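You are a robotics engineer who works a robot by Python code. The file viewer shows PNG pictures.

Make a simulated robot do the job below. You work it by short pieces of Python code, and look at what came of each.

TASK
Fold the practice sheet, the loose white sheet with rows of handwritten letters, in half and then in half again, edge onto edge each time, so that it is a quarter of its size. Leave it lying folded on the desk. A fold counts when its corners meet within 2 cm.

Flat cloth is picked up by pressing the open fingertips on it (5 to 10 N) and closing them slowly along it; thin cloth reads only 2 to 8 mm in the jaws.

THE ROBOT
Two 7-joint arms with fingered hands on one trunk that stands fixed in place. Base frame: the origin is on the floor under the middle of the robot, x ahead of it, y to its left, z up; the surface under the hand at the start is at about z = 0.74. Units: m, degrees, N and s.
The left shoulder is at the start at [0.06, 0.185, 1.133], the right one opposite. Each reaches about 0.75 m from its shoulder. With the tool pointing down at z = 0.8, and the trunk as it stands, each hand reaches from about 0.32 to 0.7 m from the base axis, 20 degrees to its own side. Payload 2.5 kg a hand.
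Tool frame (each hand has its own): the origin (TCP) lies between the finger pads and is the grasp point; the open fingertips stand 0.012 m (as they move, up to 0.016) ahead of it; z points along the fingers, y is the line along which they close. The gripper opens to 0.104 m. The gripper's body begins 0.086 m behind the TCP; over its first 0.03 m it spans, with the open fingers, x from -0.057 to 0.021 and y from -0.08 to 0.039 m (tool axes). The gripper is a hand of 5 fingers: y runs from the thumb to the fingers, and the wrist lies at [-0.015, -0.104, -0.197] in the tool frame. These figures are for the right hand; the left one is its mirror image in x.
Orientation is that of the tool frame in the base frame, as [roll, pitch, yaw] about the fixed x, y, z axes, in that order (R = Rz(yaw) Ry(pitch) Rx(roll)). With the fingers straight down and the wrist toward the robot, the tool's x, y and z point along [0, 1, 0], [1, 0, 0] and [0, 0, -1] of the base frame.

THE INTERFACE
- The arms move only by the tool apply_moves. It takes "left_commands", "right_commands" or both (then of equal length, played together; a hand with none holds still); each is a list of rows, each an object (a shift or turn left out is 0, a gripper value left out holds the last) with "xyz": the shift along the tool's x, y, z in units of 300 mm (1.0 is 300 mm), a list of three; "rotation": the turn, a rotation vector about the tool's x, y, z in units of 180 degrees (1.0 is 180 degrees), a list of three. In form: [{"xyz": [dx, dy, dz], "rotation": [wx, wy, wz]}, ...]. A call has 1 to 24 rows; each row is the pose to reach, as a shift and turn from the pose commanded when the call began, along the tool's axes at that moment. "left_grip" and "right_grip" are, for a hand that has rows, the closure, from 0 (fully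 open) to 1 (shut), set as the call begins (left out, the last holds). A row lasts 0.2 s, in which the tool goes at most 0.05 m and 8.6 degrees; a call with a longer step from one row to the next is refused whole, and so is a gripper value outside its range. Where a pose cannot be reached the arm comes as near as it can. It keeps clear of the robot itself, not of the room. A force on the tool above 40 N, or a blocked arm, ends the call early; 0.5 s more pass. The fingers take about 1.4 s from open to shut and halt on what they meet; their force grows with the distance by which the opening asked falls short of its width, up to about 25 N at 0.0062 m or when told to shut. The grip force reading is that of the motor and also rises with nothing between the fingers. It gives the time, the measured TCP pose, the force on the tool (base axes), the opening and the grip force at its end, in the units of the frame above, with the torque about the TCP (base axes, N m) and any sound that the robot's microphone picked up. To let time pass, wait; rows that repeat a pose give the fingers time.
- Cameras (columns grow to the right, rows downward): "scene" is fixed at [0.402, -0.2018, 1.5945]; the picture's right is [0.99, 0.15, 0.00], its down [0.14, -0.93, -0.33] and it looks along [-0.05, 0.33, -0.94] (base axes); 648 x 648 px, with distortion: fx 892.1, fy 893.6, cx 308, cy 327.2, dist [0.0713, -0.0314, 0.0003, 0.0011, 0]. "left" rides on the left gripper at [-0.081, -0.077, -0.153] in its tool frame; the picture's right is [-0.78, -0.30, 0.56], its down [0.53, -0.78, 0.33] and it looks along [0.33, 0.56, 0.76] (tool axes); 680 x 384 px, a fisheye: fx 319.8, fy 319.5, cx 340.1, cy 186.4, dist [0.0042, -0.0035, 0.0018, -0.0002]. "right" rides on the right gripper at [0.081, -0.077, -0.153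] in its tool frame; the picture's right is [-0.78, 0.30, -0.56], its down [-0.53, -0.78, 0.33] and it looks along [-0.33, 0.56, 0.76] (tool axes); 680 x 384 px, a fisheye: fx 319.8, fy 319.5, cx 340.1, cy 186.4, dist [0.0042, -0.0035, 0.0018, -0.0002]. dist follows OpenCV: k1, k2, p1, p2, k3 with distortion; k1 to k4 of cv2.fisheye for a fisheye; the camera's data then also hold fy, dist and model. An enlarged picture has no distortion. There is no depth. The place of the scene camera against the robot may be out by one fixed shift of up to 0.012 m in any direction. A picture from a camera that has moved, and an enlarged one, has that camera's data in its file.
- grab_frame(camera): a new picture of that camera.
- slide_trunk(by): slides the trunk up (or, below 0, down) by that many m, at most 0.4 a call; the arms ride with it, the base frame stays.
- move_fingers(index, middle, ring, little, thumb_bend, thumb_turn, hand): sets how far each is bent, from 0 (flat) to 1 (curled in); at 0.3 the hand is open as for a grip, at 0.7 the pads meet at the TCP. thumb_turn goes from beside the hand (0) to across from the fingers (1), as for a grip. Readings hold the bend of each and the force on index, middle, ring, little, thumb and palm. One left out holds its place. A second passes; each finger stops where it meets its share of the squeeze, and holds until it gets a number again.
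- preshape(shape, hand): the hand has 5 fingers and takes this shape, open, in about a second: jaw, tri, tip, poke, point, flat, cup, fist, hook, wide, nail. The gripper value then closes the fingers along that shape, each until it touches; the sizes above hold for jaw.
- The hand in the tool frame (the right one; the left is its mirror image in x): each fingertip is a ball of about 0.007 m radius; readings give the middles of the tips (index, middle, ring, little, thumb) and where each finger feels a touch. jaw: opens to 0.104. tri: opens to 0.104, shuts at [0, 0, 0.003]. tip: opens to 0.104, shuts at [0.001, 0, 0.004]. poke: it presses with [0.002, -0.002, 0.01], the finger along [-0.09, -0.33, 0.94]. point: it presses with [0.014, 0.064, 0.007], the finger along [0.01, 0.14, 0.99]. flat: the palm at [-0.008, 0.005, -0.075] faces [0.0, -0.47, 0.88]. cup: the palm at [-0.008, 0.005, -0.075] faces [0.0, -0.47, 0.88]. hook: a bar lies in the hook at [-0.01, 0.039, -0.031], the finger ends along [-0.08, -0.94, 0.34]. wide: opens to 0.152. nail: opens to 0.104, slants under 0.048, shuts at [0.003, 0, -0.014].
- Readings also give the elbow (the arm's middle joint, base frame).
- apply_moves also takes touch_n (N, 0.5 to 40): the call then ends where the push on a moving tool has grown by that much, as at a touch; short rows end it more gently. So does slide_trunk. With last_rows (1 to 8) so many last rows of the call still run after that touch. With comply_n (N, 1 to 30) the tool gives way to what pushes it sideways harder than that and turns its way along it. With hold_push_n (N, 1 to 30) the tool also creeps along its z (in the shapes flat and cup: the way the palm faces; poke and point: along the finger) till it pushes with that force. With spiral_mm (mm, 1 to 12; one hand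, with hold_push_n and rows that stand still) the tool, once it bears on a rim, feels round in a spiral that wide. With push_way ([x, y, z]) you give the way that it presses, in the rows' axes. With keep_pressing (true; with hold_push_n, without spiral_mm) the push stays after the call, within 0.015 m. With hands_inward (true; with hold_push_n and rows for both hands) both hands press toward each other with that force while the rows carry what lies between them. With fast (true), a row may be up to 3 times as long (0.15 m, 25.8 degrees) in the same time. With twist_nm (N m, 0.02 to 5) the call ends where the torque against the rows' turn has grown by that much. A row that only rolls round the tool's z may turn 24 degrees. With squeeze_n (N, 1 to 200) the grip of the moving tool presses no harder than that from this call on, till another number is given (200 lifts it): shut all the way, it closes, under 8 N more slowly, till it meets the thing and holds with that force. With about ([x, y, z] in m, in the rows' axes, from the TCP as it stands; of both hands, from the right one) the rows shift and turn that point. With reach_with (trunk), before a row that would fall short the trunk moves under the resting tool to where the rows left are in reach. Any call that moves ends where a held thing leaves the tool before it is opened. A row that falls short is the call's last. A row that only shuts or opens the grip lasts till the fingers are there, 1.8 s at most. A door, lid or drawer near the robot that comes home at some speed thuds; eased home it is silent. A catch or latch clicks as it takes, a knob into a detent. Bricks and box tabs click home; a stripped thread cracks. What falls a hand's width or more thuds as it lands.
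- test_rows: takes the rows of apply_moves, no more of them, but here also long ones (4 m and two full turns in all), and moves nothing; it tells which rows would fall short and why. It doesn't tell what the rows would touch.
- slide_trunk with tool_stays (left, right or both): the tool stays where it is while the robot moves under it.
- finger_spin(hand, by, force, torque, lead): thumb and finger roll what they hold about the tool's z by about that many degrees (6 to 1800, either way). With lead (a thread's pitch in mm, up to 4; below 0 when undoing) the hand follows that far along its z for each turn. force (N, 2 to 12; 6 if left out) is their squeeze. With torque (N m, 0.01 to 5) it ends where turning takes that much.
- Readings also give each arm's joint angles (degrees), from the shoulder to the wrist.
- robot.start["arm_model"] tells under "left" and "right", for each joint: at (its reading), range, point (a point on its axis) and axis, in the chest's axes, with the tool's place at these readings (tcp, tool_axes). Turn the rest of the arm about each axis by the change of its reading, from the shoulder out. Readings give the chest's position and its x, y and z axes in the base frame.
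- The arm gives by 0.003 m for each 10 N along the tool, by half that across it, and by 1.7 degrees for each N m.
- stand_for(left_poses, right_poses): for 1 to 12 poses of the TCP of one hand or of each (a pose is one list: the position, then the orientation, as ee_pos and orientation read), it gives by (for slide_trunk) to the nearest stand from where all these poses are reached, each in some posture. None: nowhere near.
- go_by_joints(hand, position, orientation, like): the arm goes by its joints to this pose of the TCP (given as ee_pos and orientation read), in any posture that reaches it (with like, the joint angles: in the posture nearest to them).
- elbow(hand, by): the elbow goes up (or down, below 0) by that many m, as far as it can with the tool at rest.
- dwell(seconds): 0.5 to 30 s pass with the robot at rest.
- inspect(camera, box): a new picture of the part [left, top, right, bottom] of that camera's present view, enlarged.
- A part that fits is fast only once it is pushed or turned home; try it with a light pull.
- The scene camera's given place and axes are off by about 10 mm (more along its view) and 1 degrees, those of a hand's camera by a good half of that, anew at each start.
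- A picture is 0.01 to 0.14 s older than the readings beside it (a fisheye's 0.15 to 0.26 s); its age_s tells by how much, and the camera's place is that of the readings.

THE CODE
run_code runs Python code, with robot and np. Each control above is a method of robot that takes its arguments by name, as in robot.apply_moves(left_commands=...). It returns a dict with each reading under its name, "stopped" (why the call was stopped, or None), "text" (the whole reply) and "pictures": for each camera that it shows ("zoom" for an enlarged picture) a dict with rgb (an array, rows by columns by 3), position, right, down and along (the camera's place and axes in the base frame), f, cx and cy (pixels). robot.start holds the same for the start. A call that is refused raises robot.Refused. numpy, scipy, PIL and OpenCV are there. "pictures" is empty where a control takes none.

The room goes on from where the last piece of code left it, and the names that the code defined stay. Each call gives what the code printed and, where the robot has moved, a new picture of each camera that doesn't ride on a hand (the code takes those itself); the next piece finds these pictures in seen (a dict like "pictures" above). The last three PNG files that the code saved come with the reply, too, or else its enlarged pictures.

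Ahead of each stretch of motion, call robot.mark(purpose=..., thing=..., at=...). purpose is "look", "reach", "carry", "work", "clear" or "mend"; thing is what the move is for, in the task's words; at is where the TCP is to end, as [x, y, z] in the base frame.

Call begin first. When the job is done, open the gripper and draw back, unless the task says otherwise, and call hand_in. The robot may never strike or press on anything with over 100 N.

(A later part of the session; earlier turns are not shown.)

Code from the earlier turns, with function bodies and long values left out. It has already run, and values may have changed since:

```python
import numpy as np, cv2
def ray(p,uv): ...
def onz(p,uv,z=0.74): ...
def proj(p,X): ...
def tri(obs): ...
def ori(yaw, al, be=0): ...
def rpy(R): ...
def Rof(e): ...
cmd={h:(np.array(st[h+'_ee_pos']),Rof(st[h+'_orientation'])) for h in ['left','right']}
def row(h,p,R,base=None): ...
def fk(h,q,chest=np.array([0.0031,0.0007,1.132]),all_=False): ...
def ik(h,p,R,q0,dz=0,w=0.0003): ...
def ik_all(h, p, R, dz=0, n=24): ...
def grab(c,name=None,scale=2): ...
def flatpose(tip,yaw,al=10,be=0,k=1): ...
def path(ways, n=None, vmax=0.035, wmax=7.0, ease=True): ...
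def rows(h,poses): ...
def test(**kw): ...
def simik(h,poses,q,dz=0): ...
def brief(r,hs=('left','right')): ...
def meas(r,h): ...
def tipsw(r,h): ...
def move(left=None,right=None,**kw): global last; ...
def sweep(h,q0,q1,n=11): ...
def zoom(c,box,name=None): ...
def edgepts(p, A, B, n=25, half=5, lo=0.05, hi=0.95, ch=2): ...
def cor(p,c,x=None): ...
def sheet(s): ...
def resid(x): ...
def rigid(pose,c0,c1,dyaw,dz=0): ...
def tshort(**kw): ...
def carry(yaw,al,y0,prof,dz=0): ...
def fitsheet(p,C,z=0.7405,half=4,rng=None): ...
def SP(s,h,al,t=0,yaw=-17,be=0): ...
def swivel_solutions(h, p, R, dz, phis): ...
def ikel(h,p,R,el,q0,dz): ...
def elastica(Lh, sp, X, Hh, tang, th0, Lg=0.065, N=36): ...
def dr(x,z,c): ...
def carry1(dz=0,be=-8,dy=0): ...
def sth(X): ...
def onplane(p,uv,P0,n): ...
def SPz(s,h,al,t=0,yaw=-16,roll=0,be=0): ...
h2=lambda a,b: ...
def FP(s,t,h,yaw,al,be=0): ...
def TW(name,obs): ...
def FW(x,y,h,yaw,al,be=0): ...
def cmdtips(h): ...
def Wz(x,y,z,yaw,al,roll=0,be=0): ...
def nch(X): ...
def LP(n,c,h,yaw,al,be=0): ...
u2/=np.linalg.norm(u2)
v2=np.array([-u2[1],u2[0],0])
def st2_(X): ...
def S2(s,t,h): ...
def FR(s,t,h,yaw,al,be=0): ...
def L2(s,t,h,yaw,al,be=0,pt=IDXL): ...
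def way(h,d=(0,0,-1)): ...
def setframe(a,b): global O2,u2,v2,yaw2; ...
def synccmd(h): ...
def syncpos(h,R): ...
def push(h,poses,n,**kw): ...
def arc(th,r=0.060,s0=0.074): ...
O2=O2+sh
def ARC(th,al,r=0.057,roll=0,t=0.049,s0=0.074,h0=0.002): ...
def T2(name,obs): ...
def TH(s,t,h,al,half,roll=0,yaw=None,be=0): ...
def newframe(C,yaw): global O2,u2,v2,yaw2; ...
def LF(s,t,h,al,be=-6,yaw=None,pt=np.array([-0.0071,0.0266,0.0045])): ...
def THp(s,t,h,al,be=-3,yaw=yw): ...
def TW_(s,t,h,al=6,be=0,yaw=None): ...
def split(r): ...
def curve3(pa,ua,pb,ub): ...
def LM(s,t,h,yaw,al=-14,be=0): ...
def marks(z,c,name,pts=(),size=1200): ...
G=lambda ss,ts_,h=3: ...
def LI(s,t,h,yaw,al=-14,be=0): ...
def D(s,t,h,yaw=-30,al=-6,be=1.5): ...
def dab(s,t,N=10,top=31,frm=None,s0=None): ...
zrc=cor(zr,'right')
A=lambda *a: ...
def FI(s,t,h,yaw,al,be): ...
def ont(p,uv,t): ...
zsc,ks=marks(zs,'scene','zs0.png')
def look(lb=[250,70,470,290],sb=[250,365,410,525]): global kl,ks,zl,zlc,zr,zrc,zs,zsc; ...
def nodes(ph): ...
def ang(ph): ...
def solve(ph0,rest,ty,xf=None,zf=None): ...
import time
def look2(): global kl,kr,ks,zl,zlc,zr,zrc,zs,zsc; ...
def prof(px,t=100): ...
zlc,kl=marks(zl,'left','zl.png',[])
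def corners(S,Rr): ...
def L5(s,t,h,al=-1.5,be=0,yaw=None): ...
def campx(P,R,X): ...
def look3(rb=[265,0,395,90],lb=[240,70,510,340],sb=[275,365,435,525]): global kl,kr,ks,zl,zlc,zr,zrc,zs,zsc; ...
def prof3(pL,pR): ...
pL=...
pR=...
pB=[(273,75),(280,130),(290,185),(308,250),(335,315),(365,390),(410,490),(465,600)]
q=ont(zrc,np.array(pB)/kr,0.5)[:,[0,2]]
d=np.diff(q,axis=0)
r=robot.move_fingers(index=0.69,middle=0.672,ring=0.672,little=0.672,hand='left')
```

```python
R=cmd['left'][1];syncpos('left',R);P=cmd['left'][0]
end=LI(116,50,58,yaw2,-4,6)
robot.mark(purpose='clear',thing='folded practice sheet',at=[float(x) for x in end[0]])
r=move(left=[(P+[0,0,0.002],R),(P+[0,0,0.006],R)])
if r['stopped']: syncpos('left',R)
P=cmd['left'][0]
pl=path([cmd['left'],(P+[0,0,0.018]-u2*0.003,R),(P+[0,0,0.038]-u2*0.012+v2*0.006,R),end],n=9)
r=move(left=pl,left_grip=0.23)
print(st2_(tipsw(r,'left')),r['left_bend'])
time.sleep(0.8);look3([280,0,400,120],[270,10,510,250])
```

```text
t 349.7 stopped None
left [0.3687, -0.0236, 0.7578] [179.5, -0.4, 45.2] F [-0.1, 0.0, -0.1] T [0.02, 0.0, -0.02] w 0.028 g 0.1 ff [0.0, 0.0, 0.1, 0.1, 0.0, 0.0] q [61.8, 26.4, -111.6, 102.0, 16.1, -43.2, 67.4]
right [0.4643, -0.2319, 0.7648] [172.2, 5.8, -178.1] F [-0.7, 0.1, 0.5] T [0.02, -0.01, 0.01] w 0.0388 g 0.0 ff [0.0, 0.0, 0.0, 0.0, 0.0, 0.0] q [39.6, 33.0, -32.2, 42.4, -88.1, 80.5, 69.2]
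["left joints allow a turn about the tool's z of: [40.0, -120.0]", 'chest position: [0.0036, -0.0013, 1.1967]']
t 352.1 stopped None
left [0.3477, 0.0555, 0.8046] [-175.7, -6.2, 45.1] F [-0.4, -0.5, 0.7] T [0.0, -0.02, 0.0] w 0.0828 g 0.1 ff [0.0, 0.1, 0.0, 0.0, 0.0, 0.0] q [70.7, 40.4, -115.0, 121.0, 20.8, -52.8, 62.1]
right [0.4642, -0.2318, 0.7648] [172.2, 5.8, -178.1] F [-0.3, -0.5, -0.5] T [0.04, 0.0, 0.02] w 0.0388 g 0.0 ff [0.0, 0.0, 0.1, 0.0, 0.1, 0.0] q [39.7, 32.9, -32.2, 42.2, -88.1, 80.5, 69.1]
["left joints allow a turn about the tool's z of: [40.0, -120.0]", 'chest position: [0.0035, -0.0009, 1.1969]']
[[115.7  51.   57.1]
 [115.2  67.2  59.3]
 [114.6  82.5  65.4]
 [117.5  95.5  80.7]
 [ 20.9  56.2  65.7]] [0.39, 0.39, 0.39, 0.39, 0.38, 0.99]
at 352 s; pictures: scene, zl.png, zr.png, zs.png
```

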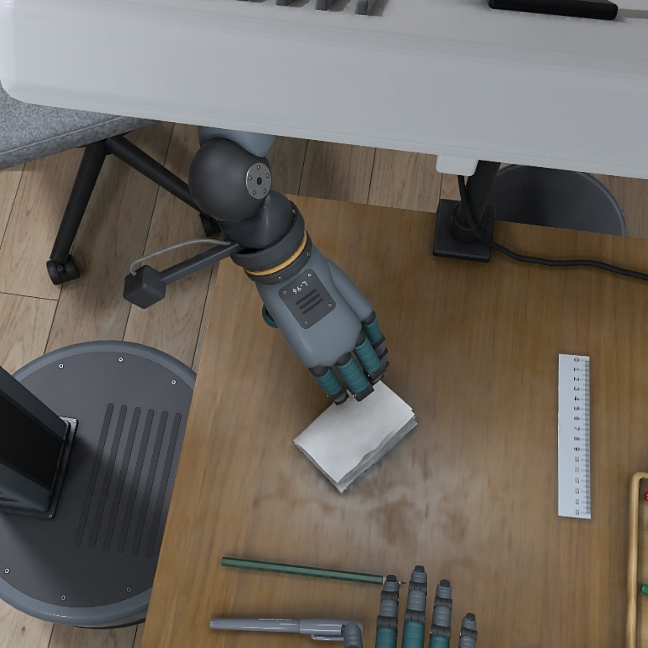

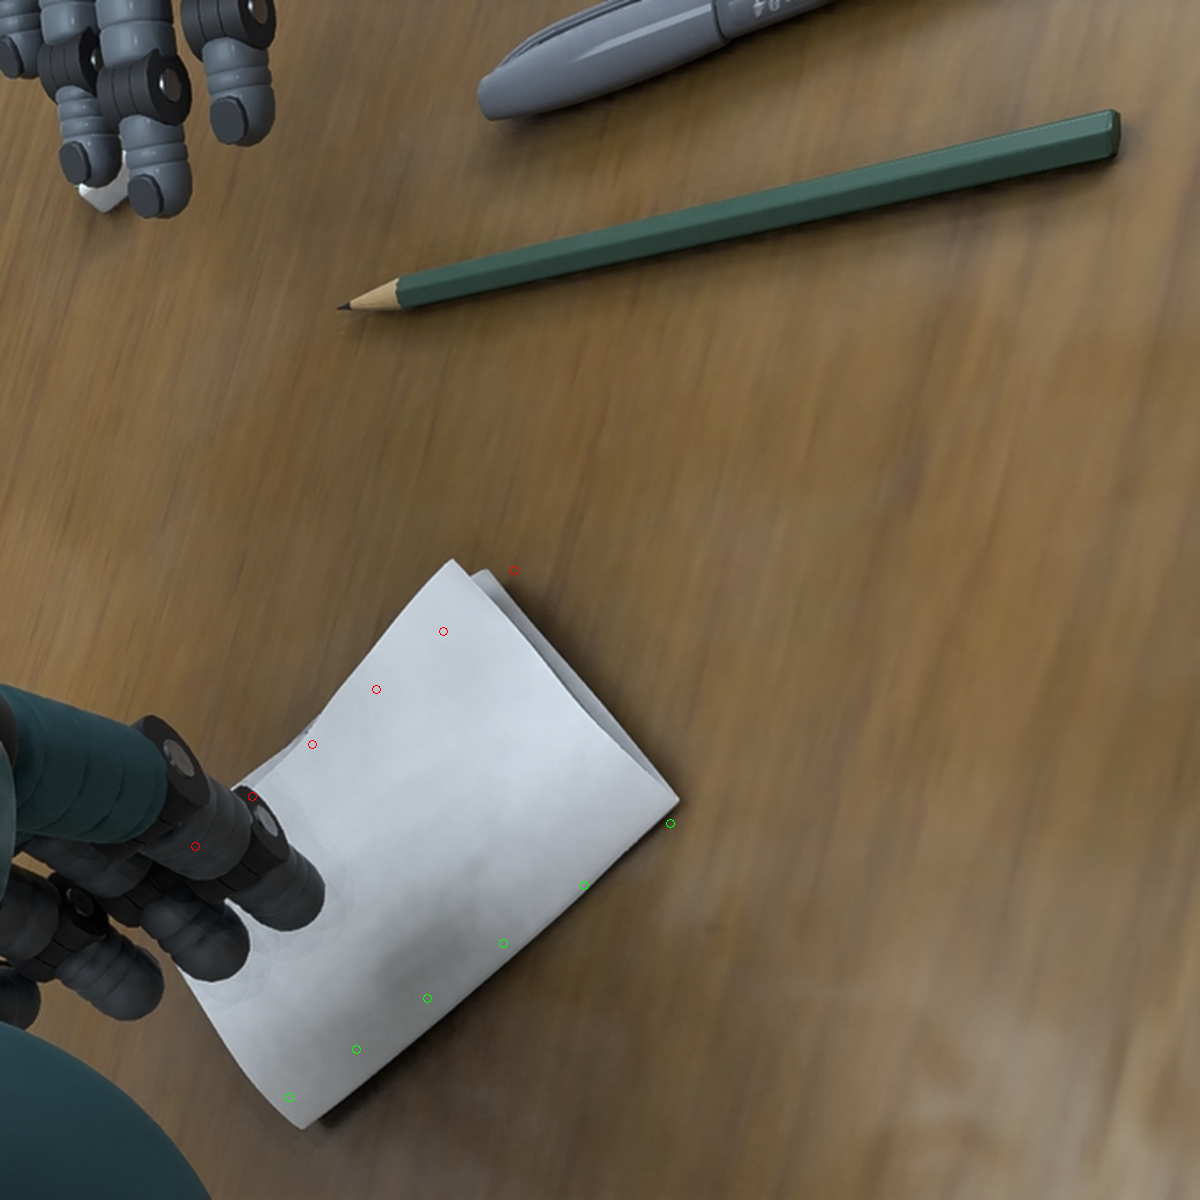

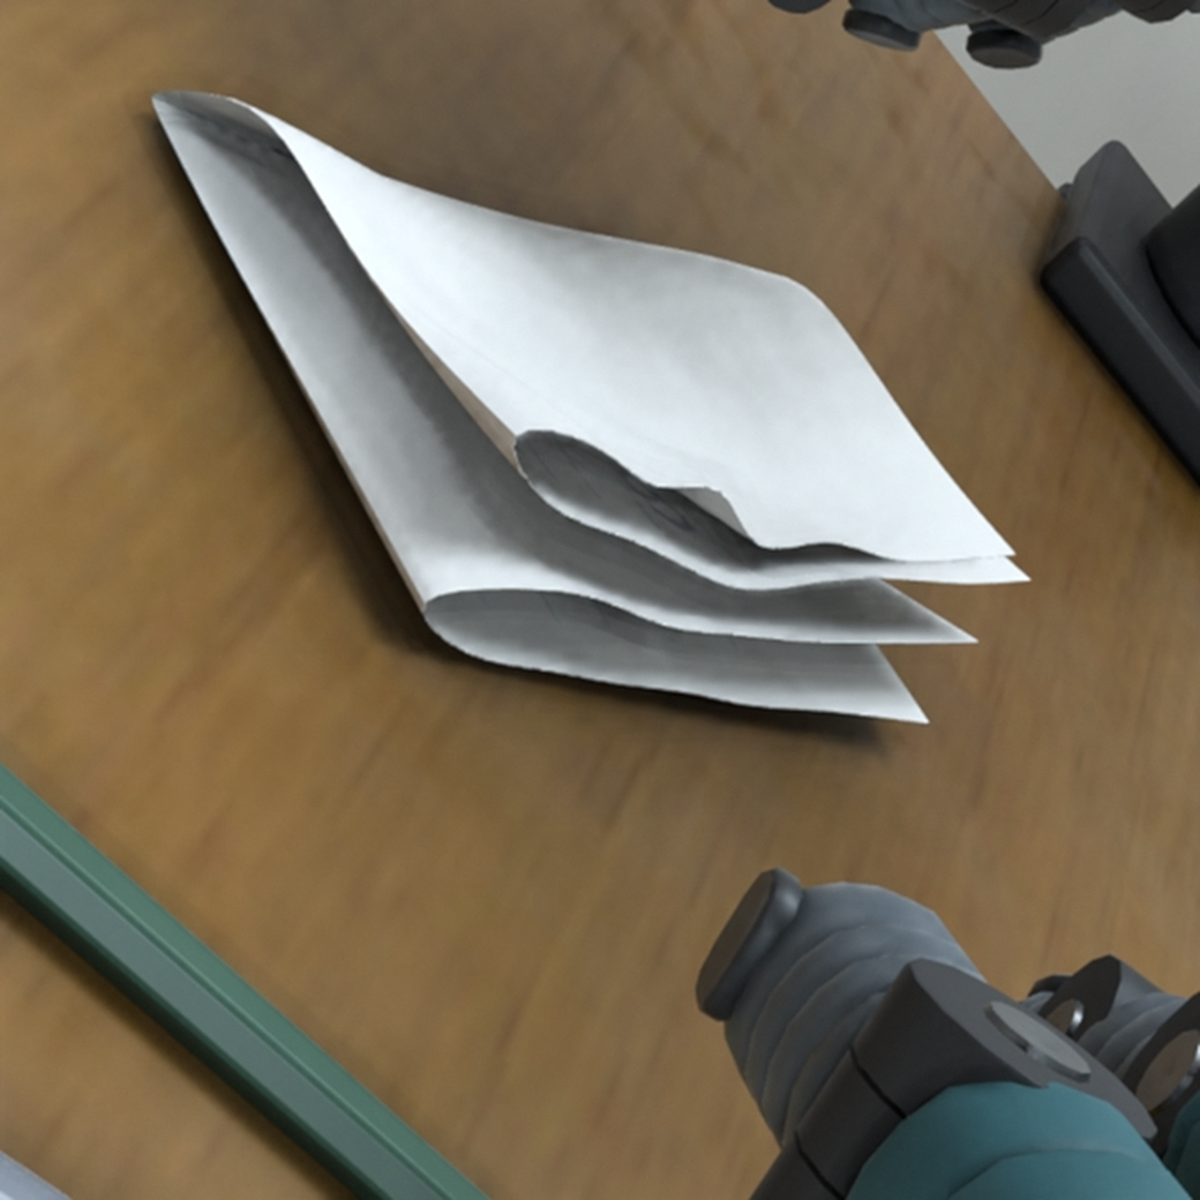

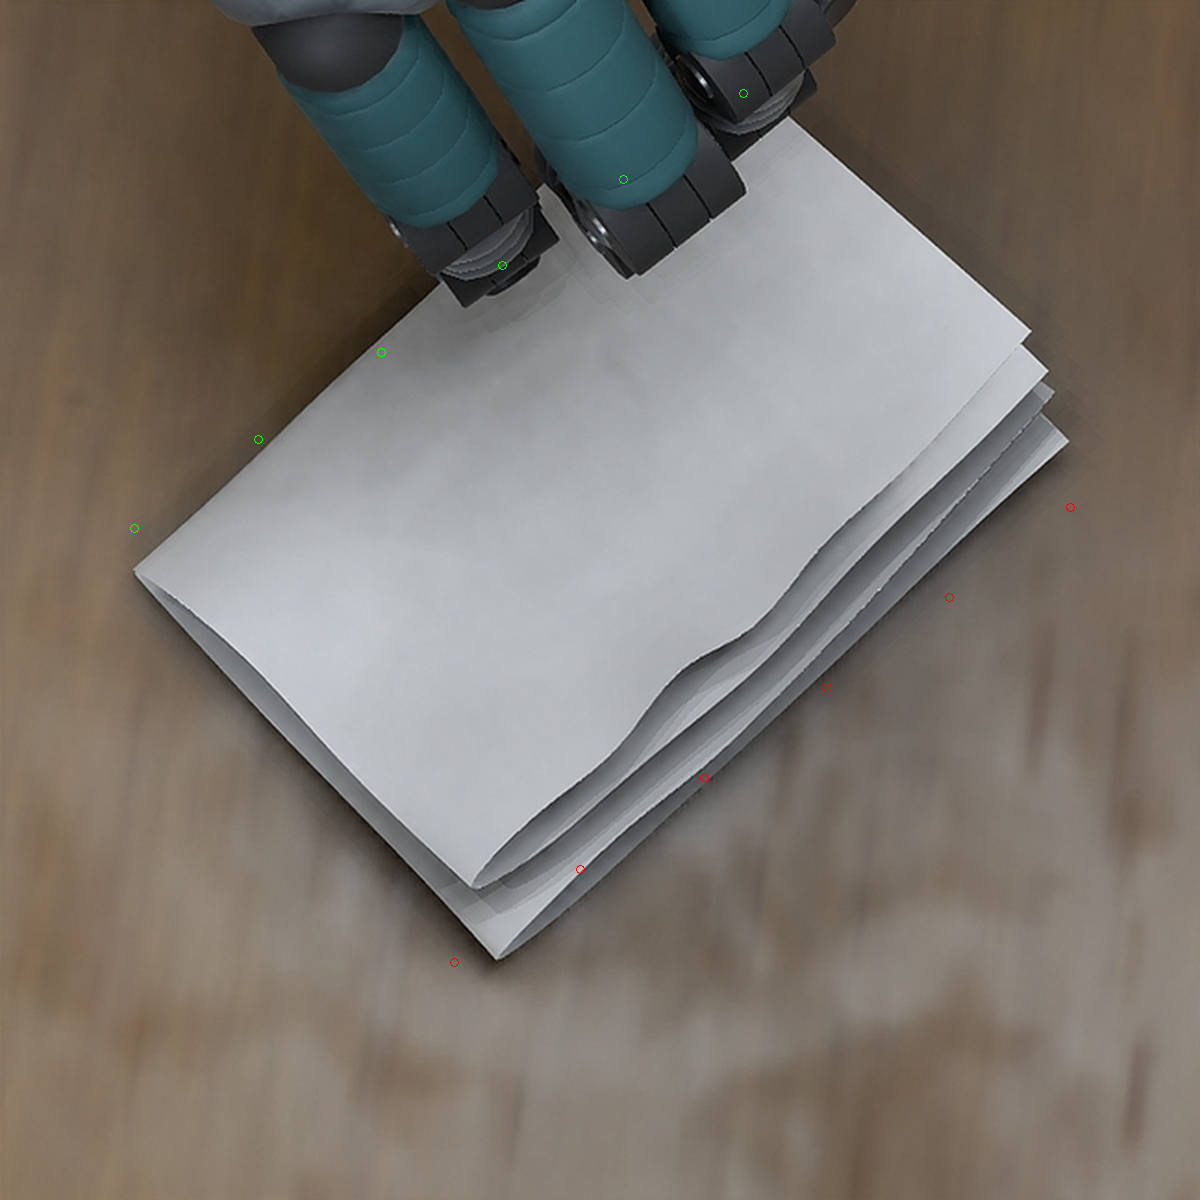

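```python
def corners(S,Rr):
    X={k:T2(k,[(zsc,A(*S[k])/ks),(zrc,A(*Rr[k])/kr)]) for k in S}
    for a,b in (('L1','L2'),('L3','L4'),('L2','L3'),('L1','L3'),('L1','L4'),('TR','BR')):
        d=(X[a]-X[b])*1e3;print(a,b,'3D',round(np.linalg.norm(d),1),'plan',round(np.linalg.norm(d[:2]),1))
    return X
XX=corners(dict(L1=(1069,441),L2=(1055,392),L3=(1049,371),L4=(1031,331),TR=(473,886),BR=(497,959),HR=(134,571)),dict(L1=(929,722),L2=(978,641),L3=(1031,580),L4=(1016,554),TR=(516,447),BR=(425,610),HR=(152,98)))
XH=onz(zlc,np.array([(304,1129)])/kl,0.7392+0.006)[0];print(st2_(XH))
XR=XX['HR'];XB=XX['BR']
d=XH-XR;yh=np.degrees(np.arctan2(d[1],d[0]))-90
d2=XB-XR;yc=np.degrees(np.arctan2(d2[1],d2[0]));print(yh,yc)
C,H,HL=XB,XR,XH
newframe(C,(yh+yc)/2);print(yaw2,O2)
for n_,X in list(XX.items())+[('HL',XH)]: print(n_,st2_(X)[0])
pR=[(153,97),(185,91),(220,95),(252,108),(280,138),(310,185),(345,238),(380,290),(420,342),(465,392),(516,447)]
pS=[(134,571),(160,588),(200,615),(245,650),(290,698),(335,748),(380,795),(430,845),(473,886)]
q=curve3(zrc,np.array(pR)/kr,zsc,np.array(pS)/ks);print(q);d=np.diff(q[:,[0,2]],axis=0);print('slopes',np.round(np.degrees(np.arctan2(d[:,1],d[:,0]))),'len',np.round(np.linalg.norm(d,axis=1),1))
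pR=[(153,100),(185,175),(225,250),(270,335),(320,425),(370,510),(425,610)]
pS=[(134,572),(200,645),(270,722),(340,795),(420,877),(497,959)]
q=curve3(zrc,np.array(pR)/kr,zsc,np.array(pS)/ks);print(q)
```

```text
L1 [173.8 104.2   8.4] [0.2 0.2]
L2 [169.2 104.2  19.3] [0.2 0.2]
L3 [168.2 102.9  29.8] [0.3 0.3]
L4 [162.6 104.6  28.6] [0.3 0.3]
TR [177.1   5.6  24.5] [0.7 0.7]
BR [184.    4.6   7.2] [0.7 0.7]
HR [114.9  -3.    2.9] [0.5 0.5]
L1 L2 3D 11.8 plan 4.6
L3 L4 3D 6.0 plan 5.9
L2 L3 3D 10.6 plan 1.7
L1 L3 3D 22.1 plan 5.8
L1 L4 3D 23.1 plan 11.2
TR BR 3D 18.6 plan 6.9
[[100.4  97.3   6. ]]
-36.79883206163844 -38.79237373789109
-37.795602899764766 [0.2508 0.0483 0.7392]
L1 [182.4 100.2   8.4]
L2 [177.8 100.7  19.3]
L3 [176.7  99.5  29.8]
L4 [171.3 101.9  28.6]
TR [173.3   1.9  24.5]
BR [180.    0.    7.2]
HR [110.5   1.2   2.9]
HL [108.7 102.5   6. ]
[[111.4   1.1   3.3   0. ]
 [114.5   1.    7.5   0.1]
 [118.3   1.3  11.1   0.1]
 [122.3   1.7  13.8   0.1]
 [127.3   2.2  15.    0. ]
 [133.7   2.4  15.7   0.1]
 [141.7   2.1  17.    0. ]
 [149.6   1.7  18.3   0.1]
 [157.5   1.6  20.    0. ]
 [165.7   1.4  22.4   0.1]
 [173.3   1.9  24.5   1.5]]
slopes [54. 43. 34. 13.  6.  9.  9. 12. 16. 15.] len [5.2 5.2 4.8 5.1 6.4 8.1 8.  8.1 8.5 7.9]
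[[112.1   0.6   3.5   0. ]
 [121.8   0.4   3.2   0.1]
 [132.4   0.    4.    0.1]
 [144.   -0.1   4.7   0. ]
 [156.1  -0.1   5.5   0. ]
 [167.9  -0.2   6.7   0. ]
 [180.    0.    7.2   1.5]]
at 352 s; pictures: none, as the robot has not moved
```

```python
pl=path([cmd['left'],LI(114,20,42,yaw2+1,-6,2),LI(113.3,7.5,26,yaw2+1,-6,0),LI(114.2,6.5,12.5,yaw2+1,-6,0)],n=8)
print(tshort(left=pl))
robot.mark(purpose='work',thing='second fold of the practice sheet: press it shut',at=[float(x) for x in pl[-1][0]])
r=move(left=pl)
print(st2_(tipsw(r,'left')))
time.sleep(0.2);look3([270,0,390,120],[300,100,480,280])
```

```text
every row is in reach
t 354.1 stopped None
left [0.3101, 0.0173, 0.7605] [-173.8, -0.4, 53.5] F [0.2, 0.6, 1.1] T [0.01, 0.03, 0.02] w 0.0828 g 0.1 ff [0.0, 0.0, 0.1, 0.1, 0.0, 0.1] q [59.7, 31.8, -113.2, 115.1, 15.2, -57.8, 74.7]
right [0.4641, -0.2319, 0.7648] [172.2, 5.8, -178.1] F [-0.2, 0.3, -0.4] T [0.01, -0.01, -0.02] w 0.0388 g 0.2 ff [0.0, 0.0, 0.1, 0.0, 0.1, 0.1] q [39.7, 32.9, -32.2, 42.1, -88.1, 80.5, 69.1]
["left joints allow a turn about the tool's z of: [40.0, -120.0]", 'chest position: [0.0034, -0.0011, 1.1971]']
[[112.6   7.4  12. ]
 [111.7  23.7  12.5]
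 [110.9  39.6  17. ]
 [114.   54.2  30.8]
 [ 18.   11.4  23.1]]
at 354 s; pictures: scene, zl.png, zr.png, zs.png
```

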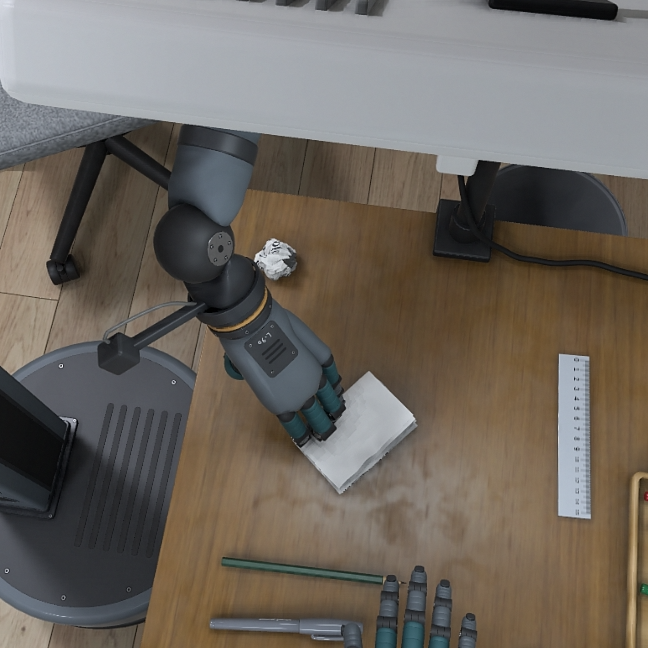

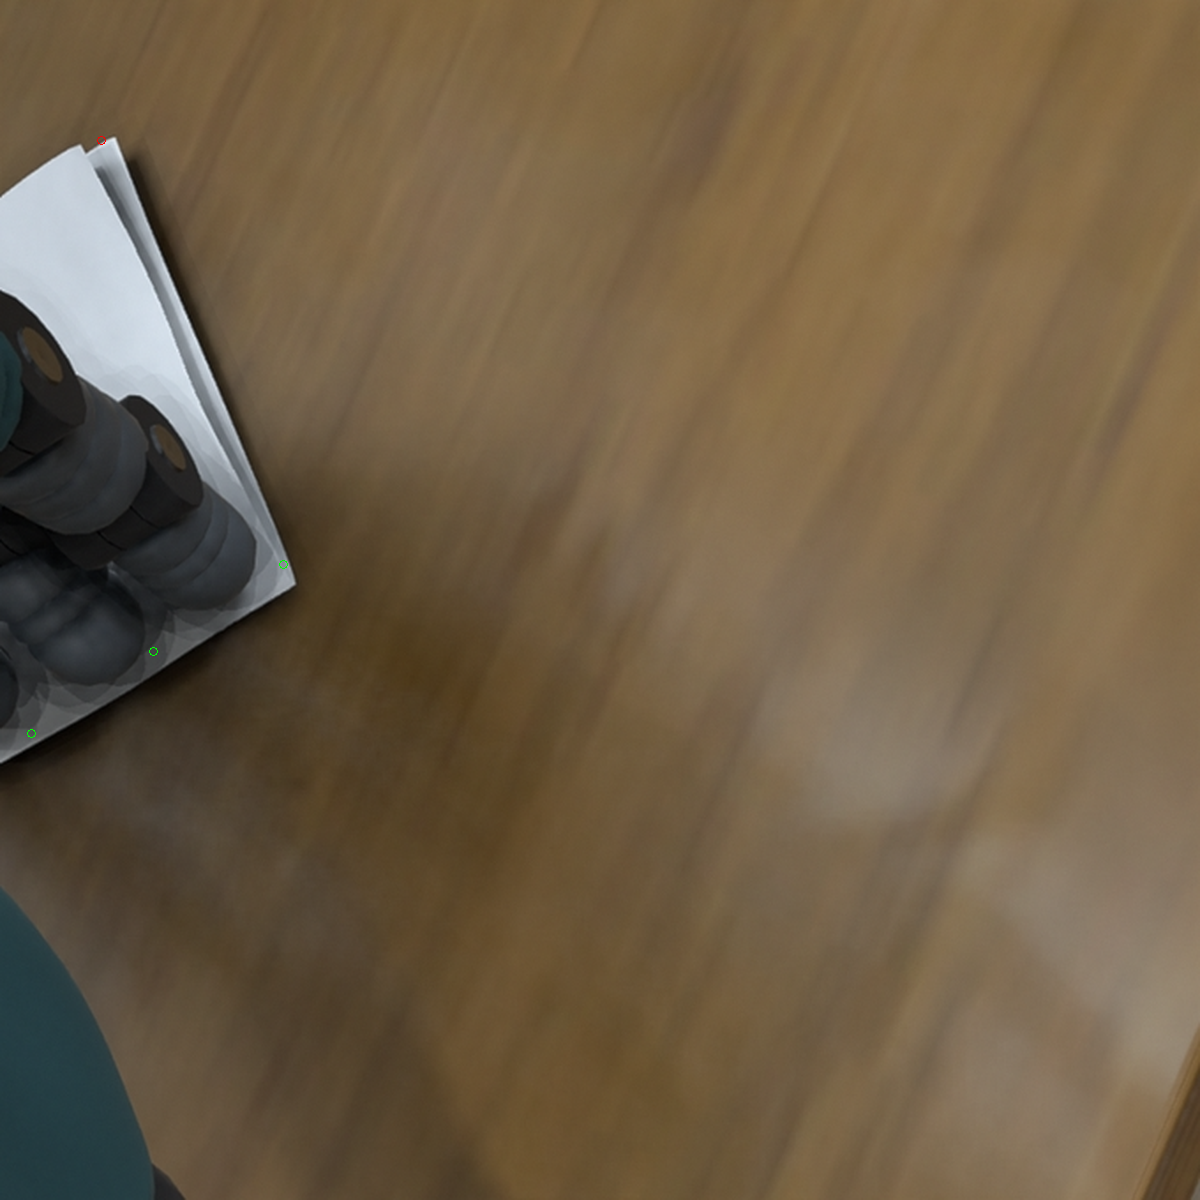

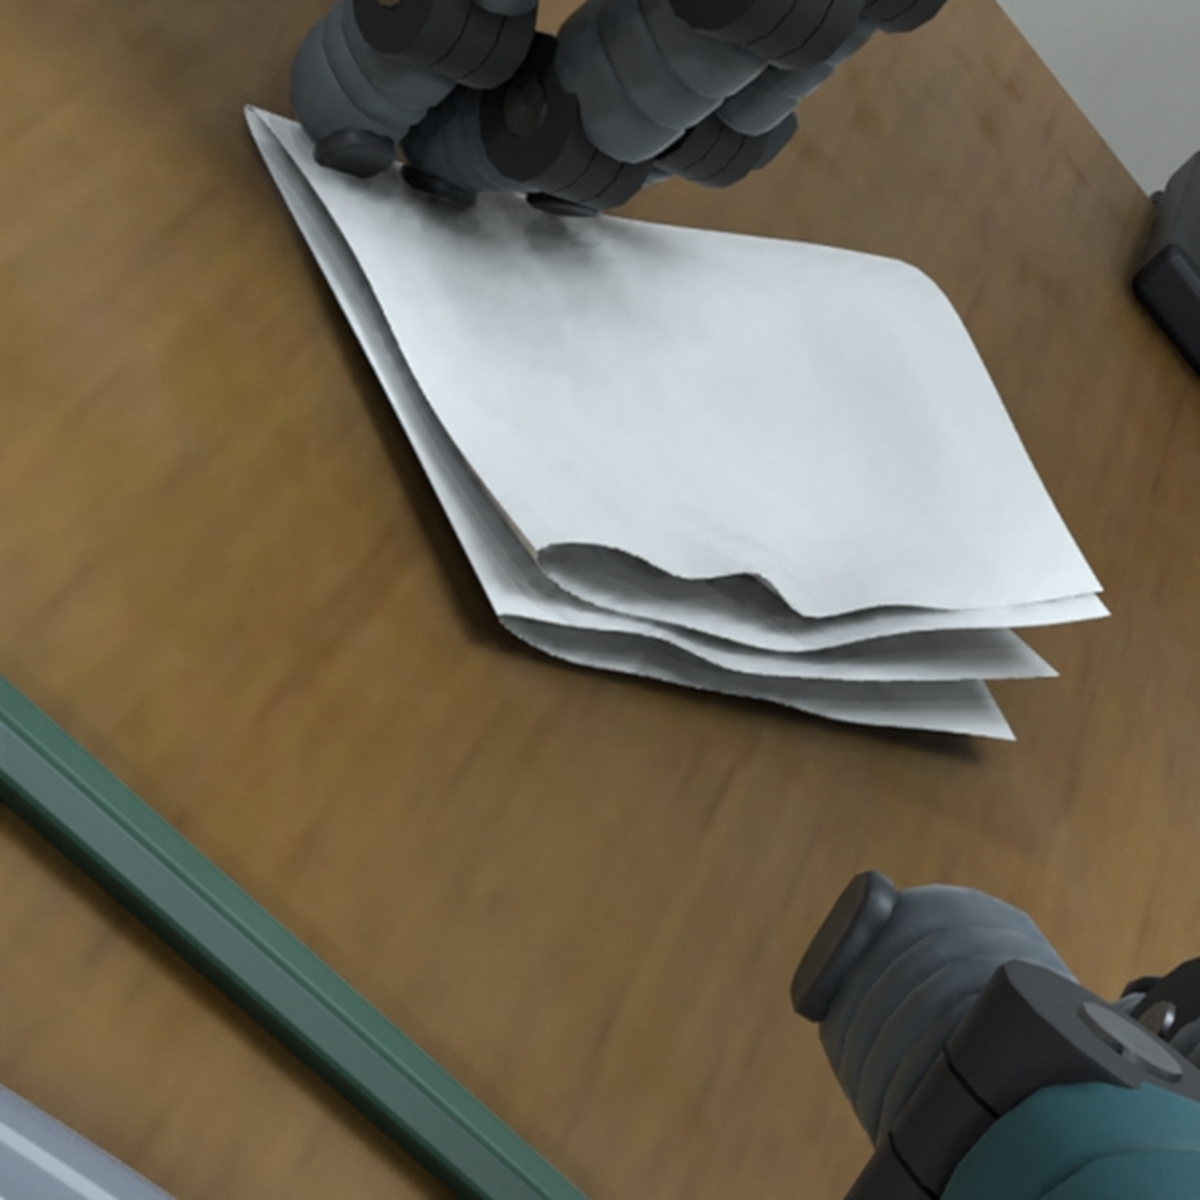

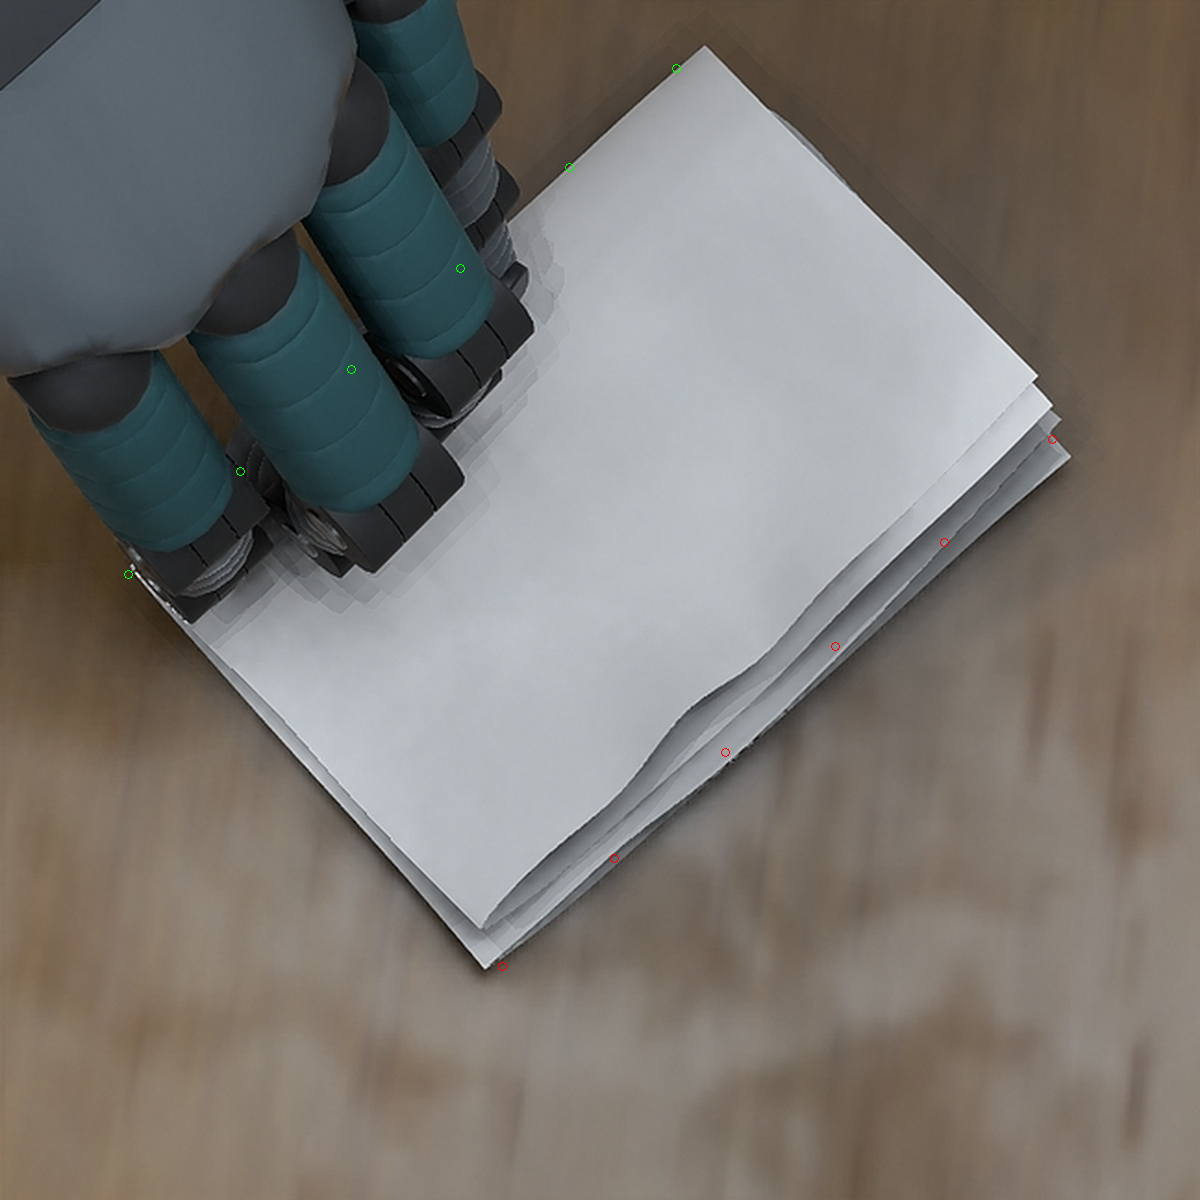

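```python
P,R=cmd['left']
r=push('left',[(P+u2*0.0003*min(i,3),R) for i in range(1,7)],14)
print(st2_(tipsw(r,'left')))
time.sleep(0.2);look3([270,0,390,120],[240,100,420,280])
```

```text
t 356.0 stopped None
left [0.3135, 0.0141, 0.7561] [-175.3, -0.6, 53.3] F [-2.4, 2.0, 14.8] T [-0.26, -0.56, 0.06] w 0.0802 g 0.1 ff [0.1, 0.0, 0.1, 0.1, 0.0, 0.0] q [58.3, 31.7, -112.9, 113.7, 12.6, -56.6, 75.2]
right [0.4637, -0.2316, 0.7653] [172.3, 5.8, -178.0] F [-0.8, -0.6, 1.4] T [0.02, -0.03, -0.05] w 0.0388 g 0.0 ff [0.0, 0.0, 0.0, 0.0, 0.1, 0.0] q [40.0, 32.6, -32.3, 41.4, -88.2, 80.5, 68.8]
["left joints allow a turn about the tool's z of: [40.0, -130.0]", 'chest position: [0.0009, -0.0006, 1.1972]']
[[118.    6.6   8.9]
 [115.2  23.4  10.4]
 [115.8  39.   13.9]
 [118.6  53.5  27.9]
 [ 22.6  11.2  17.4]]
at 356 s; pictures: scene, zl.png, zr.png, zs.png
```

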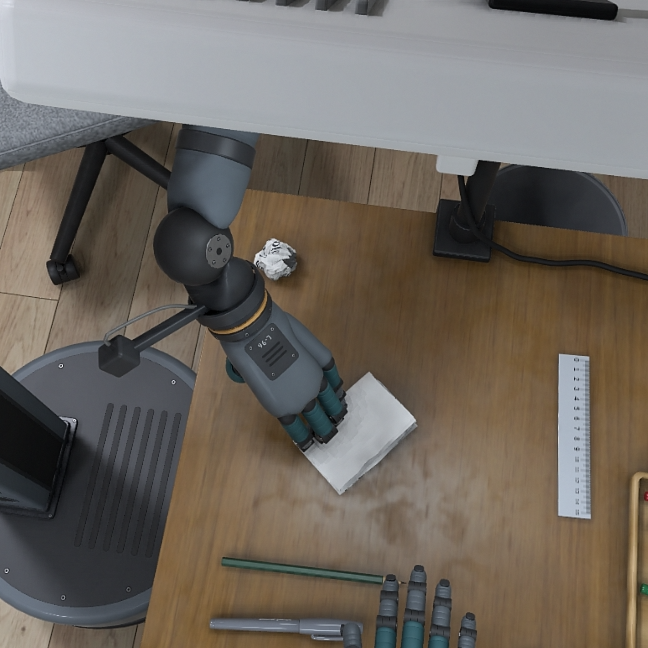

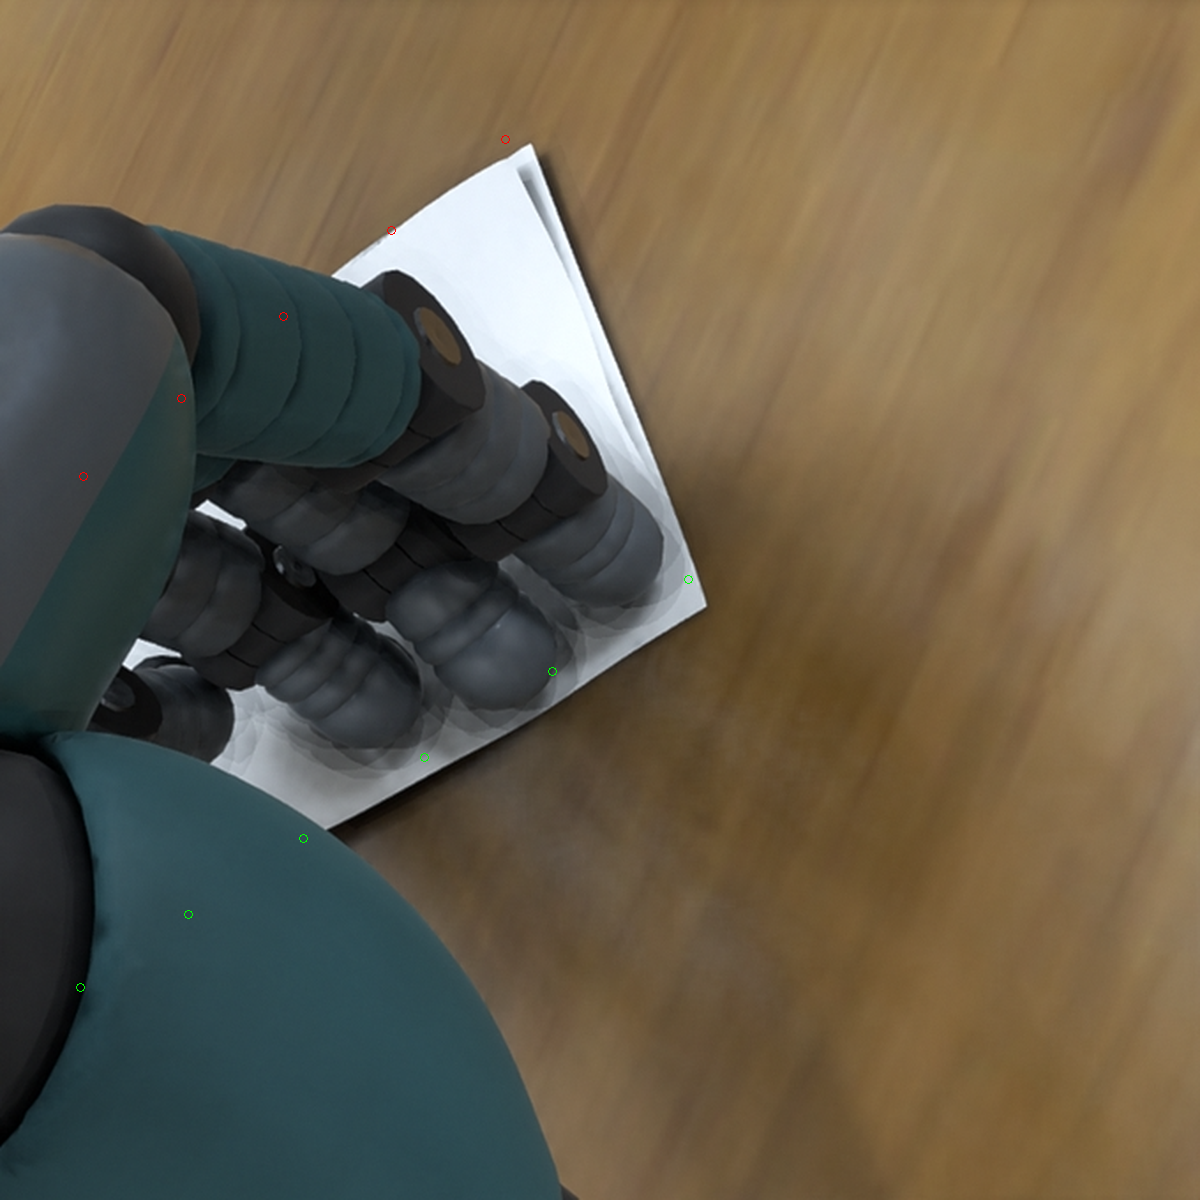

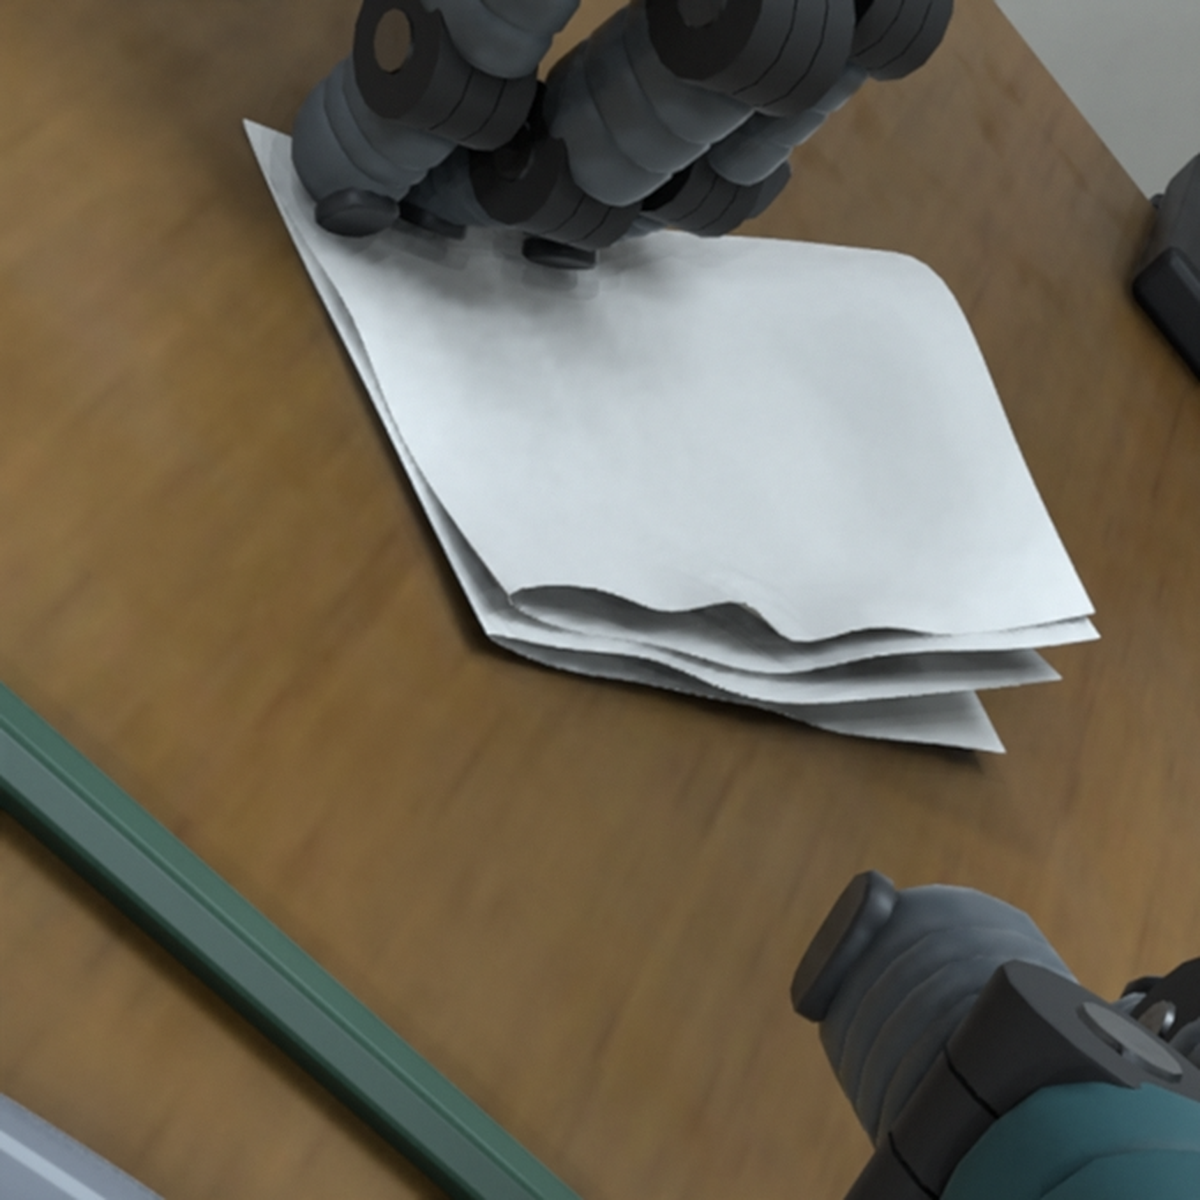

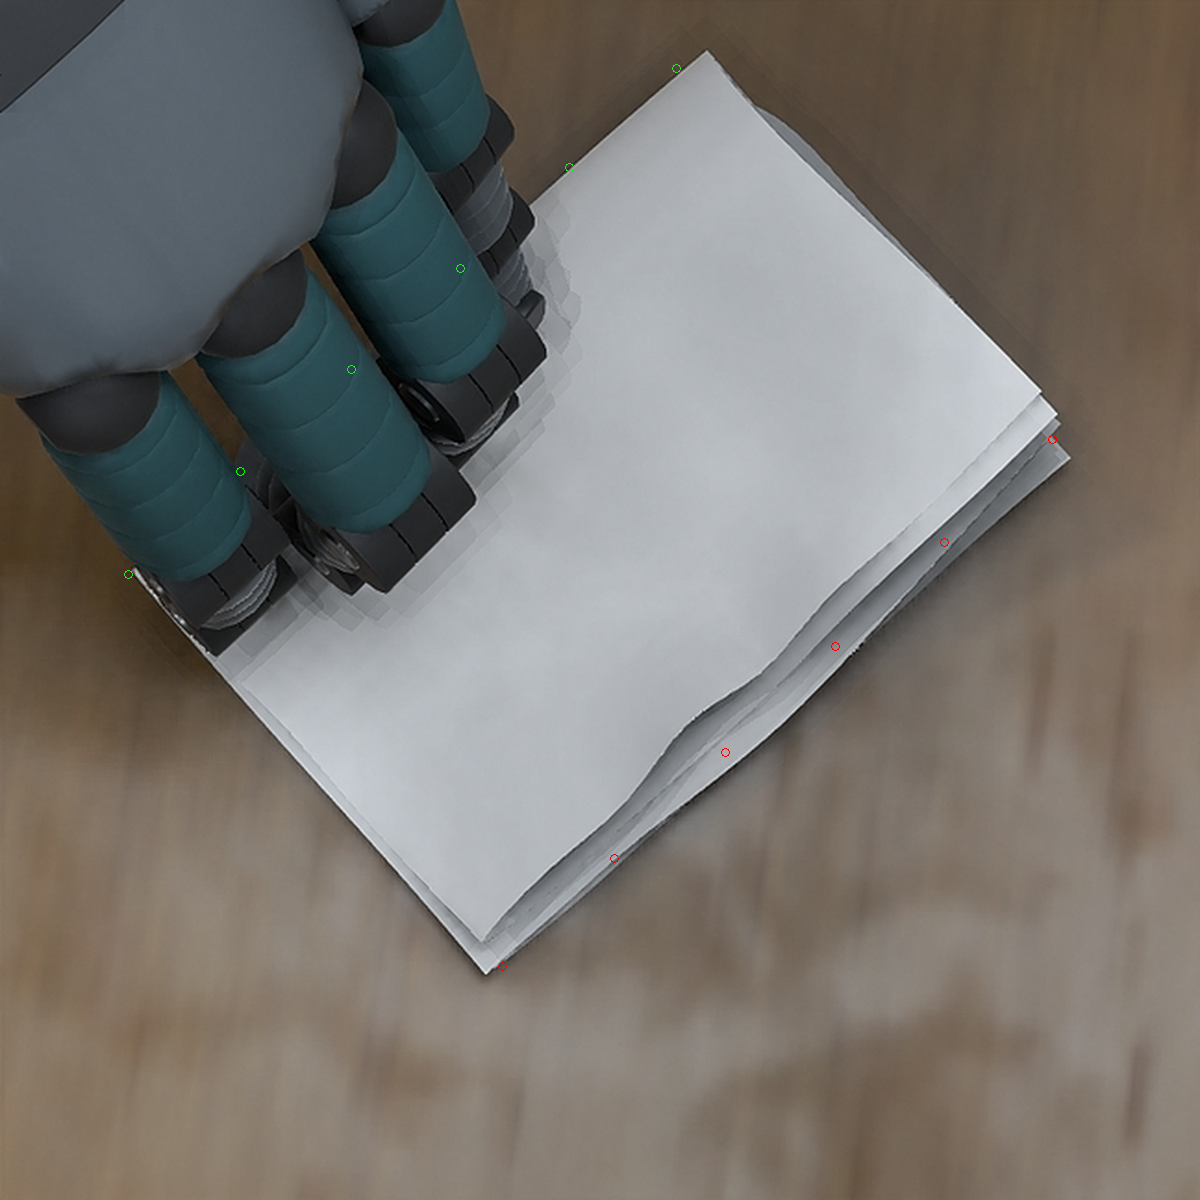

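```python
R=cmd['left'][1];syncpos('left',R);P=cmd['left'][0]
end=LI(116,70,56,yaw2,-4,4)
robot.mark(purpose='clear',thing='folded practice sheet',at=[float(x) for x in end[0]])
pl=[(P+[0,0,0.004],R),(P+[0,0,0.010],R)]+path([(P+[0,0,0.010],R),(P+[0,0,0.026],R),LI(114,30,46,yaw2,-5,2),end],n=7)
r=move(left=pl)
if r['stopped']:
    syncpos('left',R);r=move(left=path([cmd['left'],LI(114,20,42,yaw2,-5,2),end],n=6))
print(st2_(tipsw(r,'left')))
time.sleep(0.8);look3([280,0,400,120],[270,10,510,250])
```

```text
t 358.2 stopped None
left [0.3524, 0.0655, 0.8028] [-175.9, -4.0, 52.3] F [-0.4, 0.0, 0.3] T [-0.02, 0.04, 0.01] w 0.0818 g 0.1 ff [0.1, 0.0, 0.0, 0.0, 0.0, 0.0] q [69.4, 42.2, -113.6, 120.8, 20.7, -54.2, 67.2]
right [0.4643, -0.2315, 0.7652] [172.3, 5.8, -178.0] F [-0.6, 0.5, -0.5] T [0.0, 0.01, 0.02] w 0.0388 g 0.1 ff [0.1, 0.0, 0.0, 0.0, 0.1, 0.0] q [39.6, 33.0, -32.2, 42.5, -88.1, 80.5, 69.3]
["left joints allow a turn about the tool's z of: [40.0, -120.0]", 'chest position: [0.0043, -0.0007, 1.1971]']
[[116.5  70.4  55.8]
 [117.3  88.1  56.2]
 [115.5 102.7  62.7]
 [118.4 116.3  77.5]
 [ 21.8  76.5  63.7]]
at 358 s; pictures: scene, zl.png, zr.png, zs.png
```

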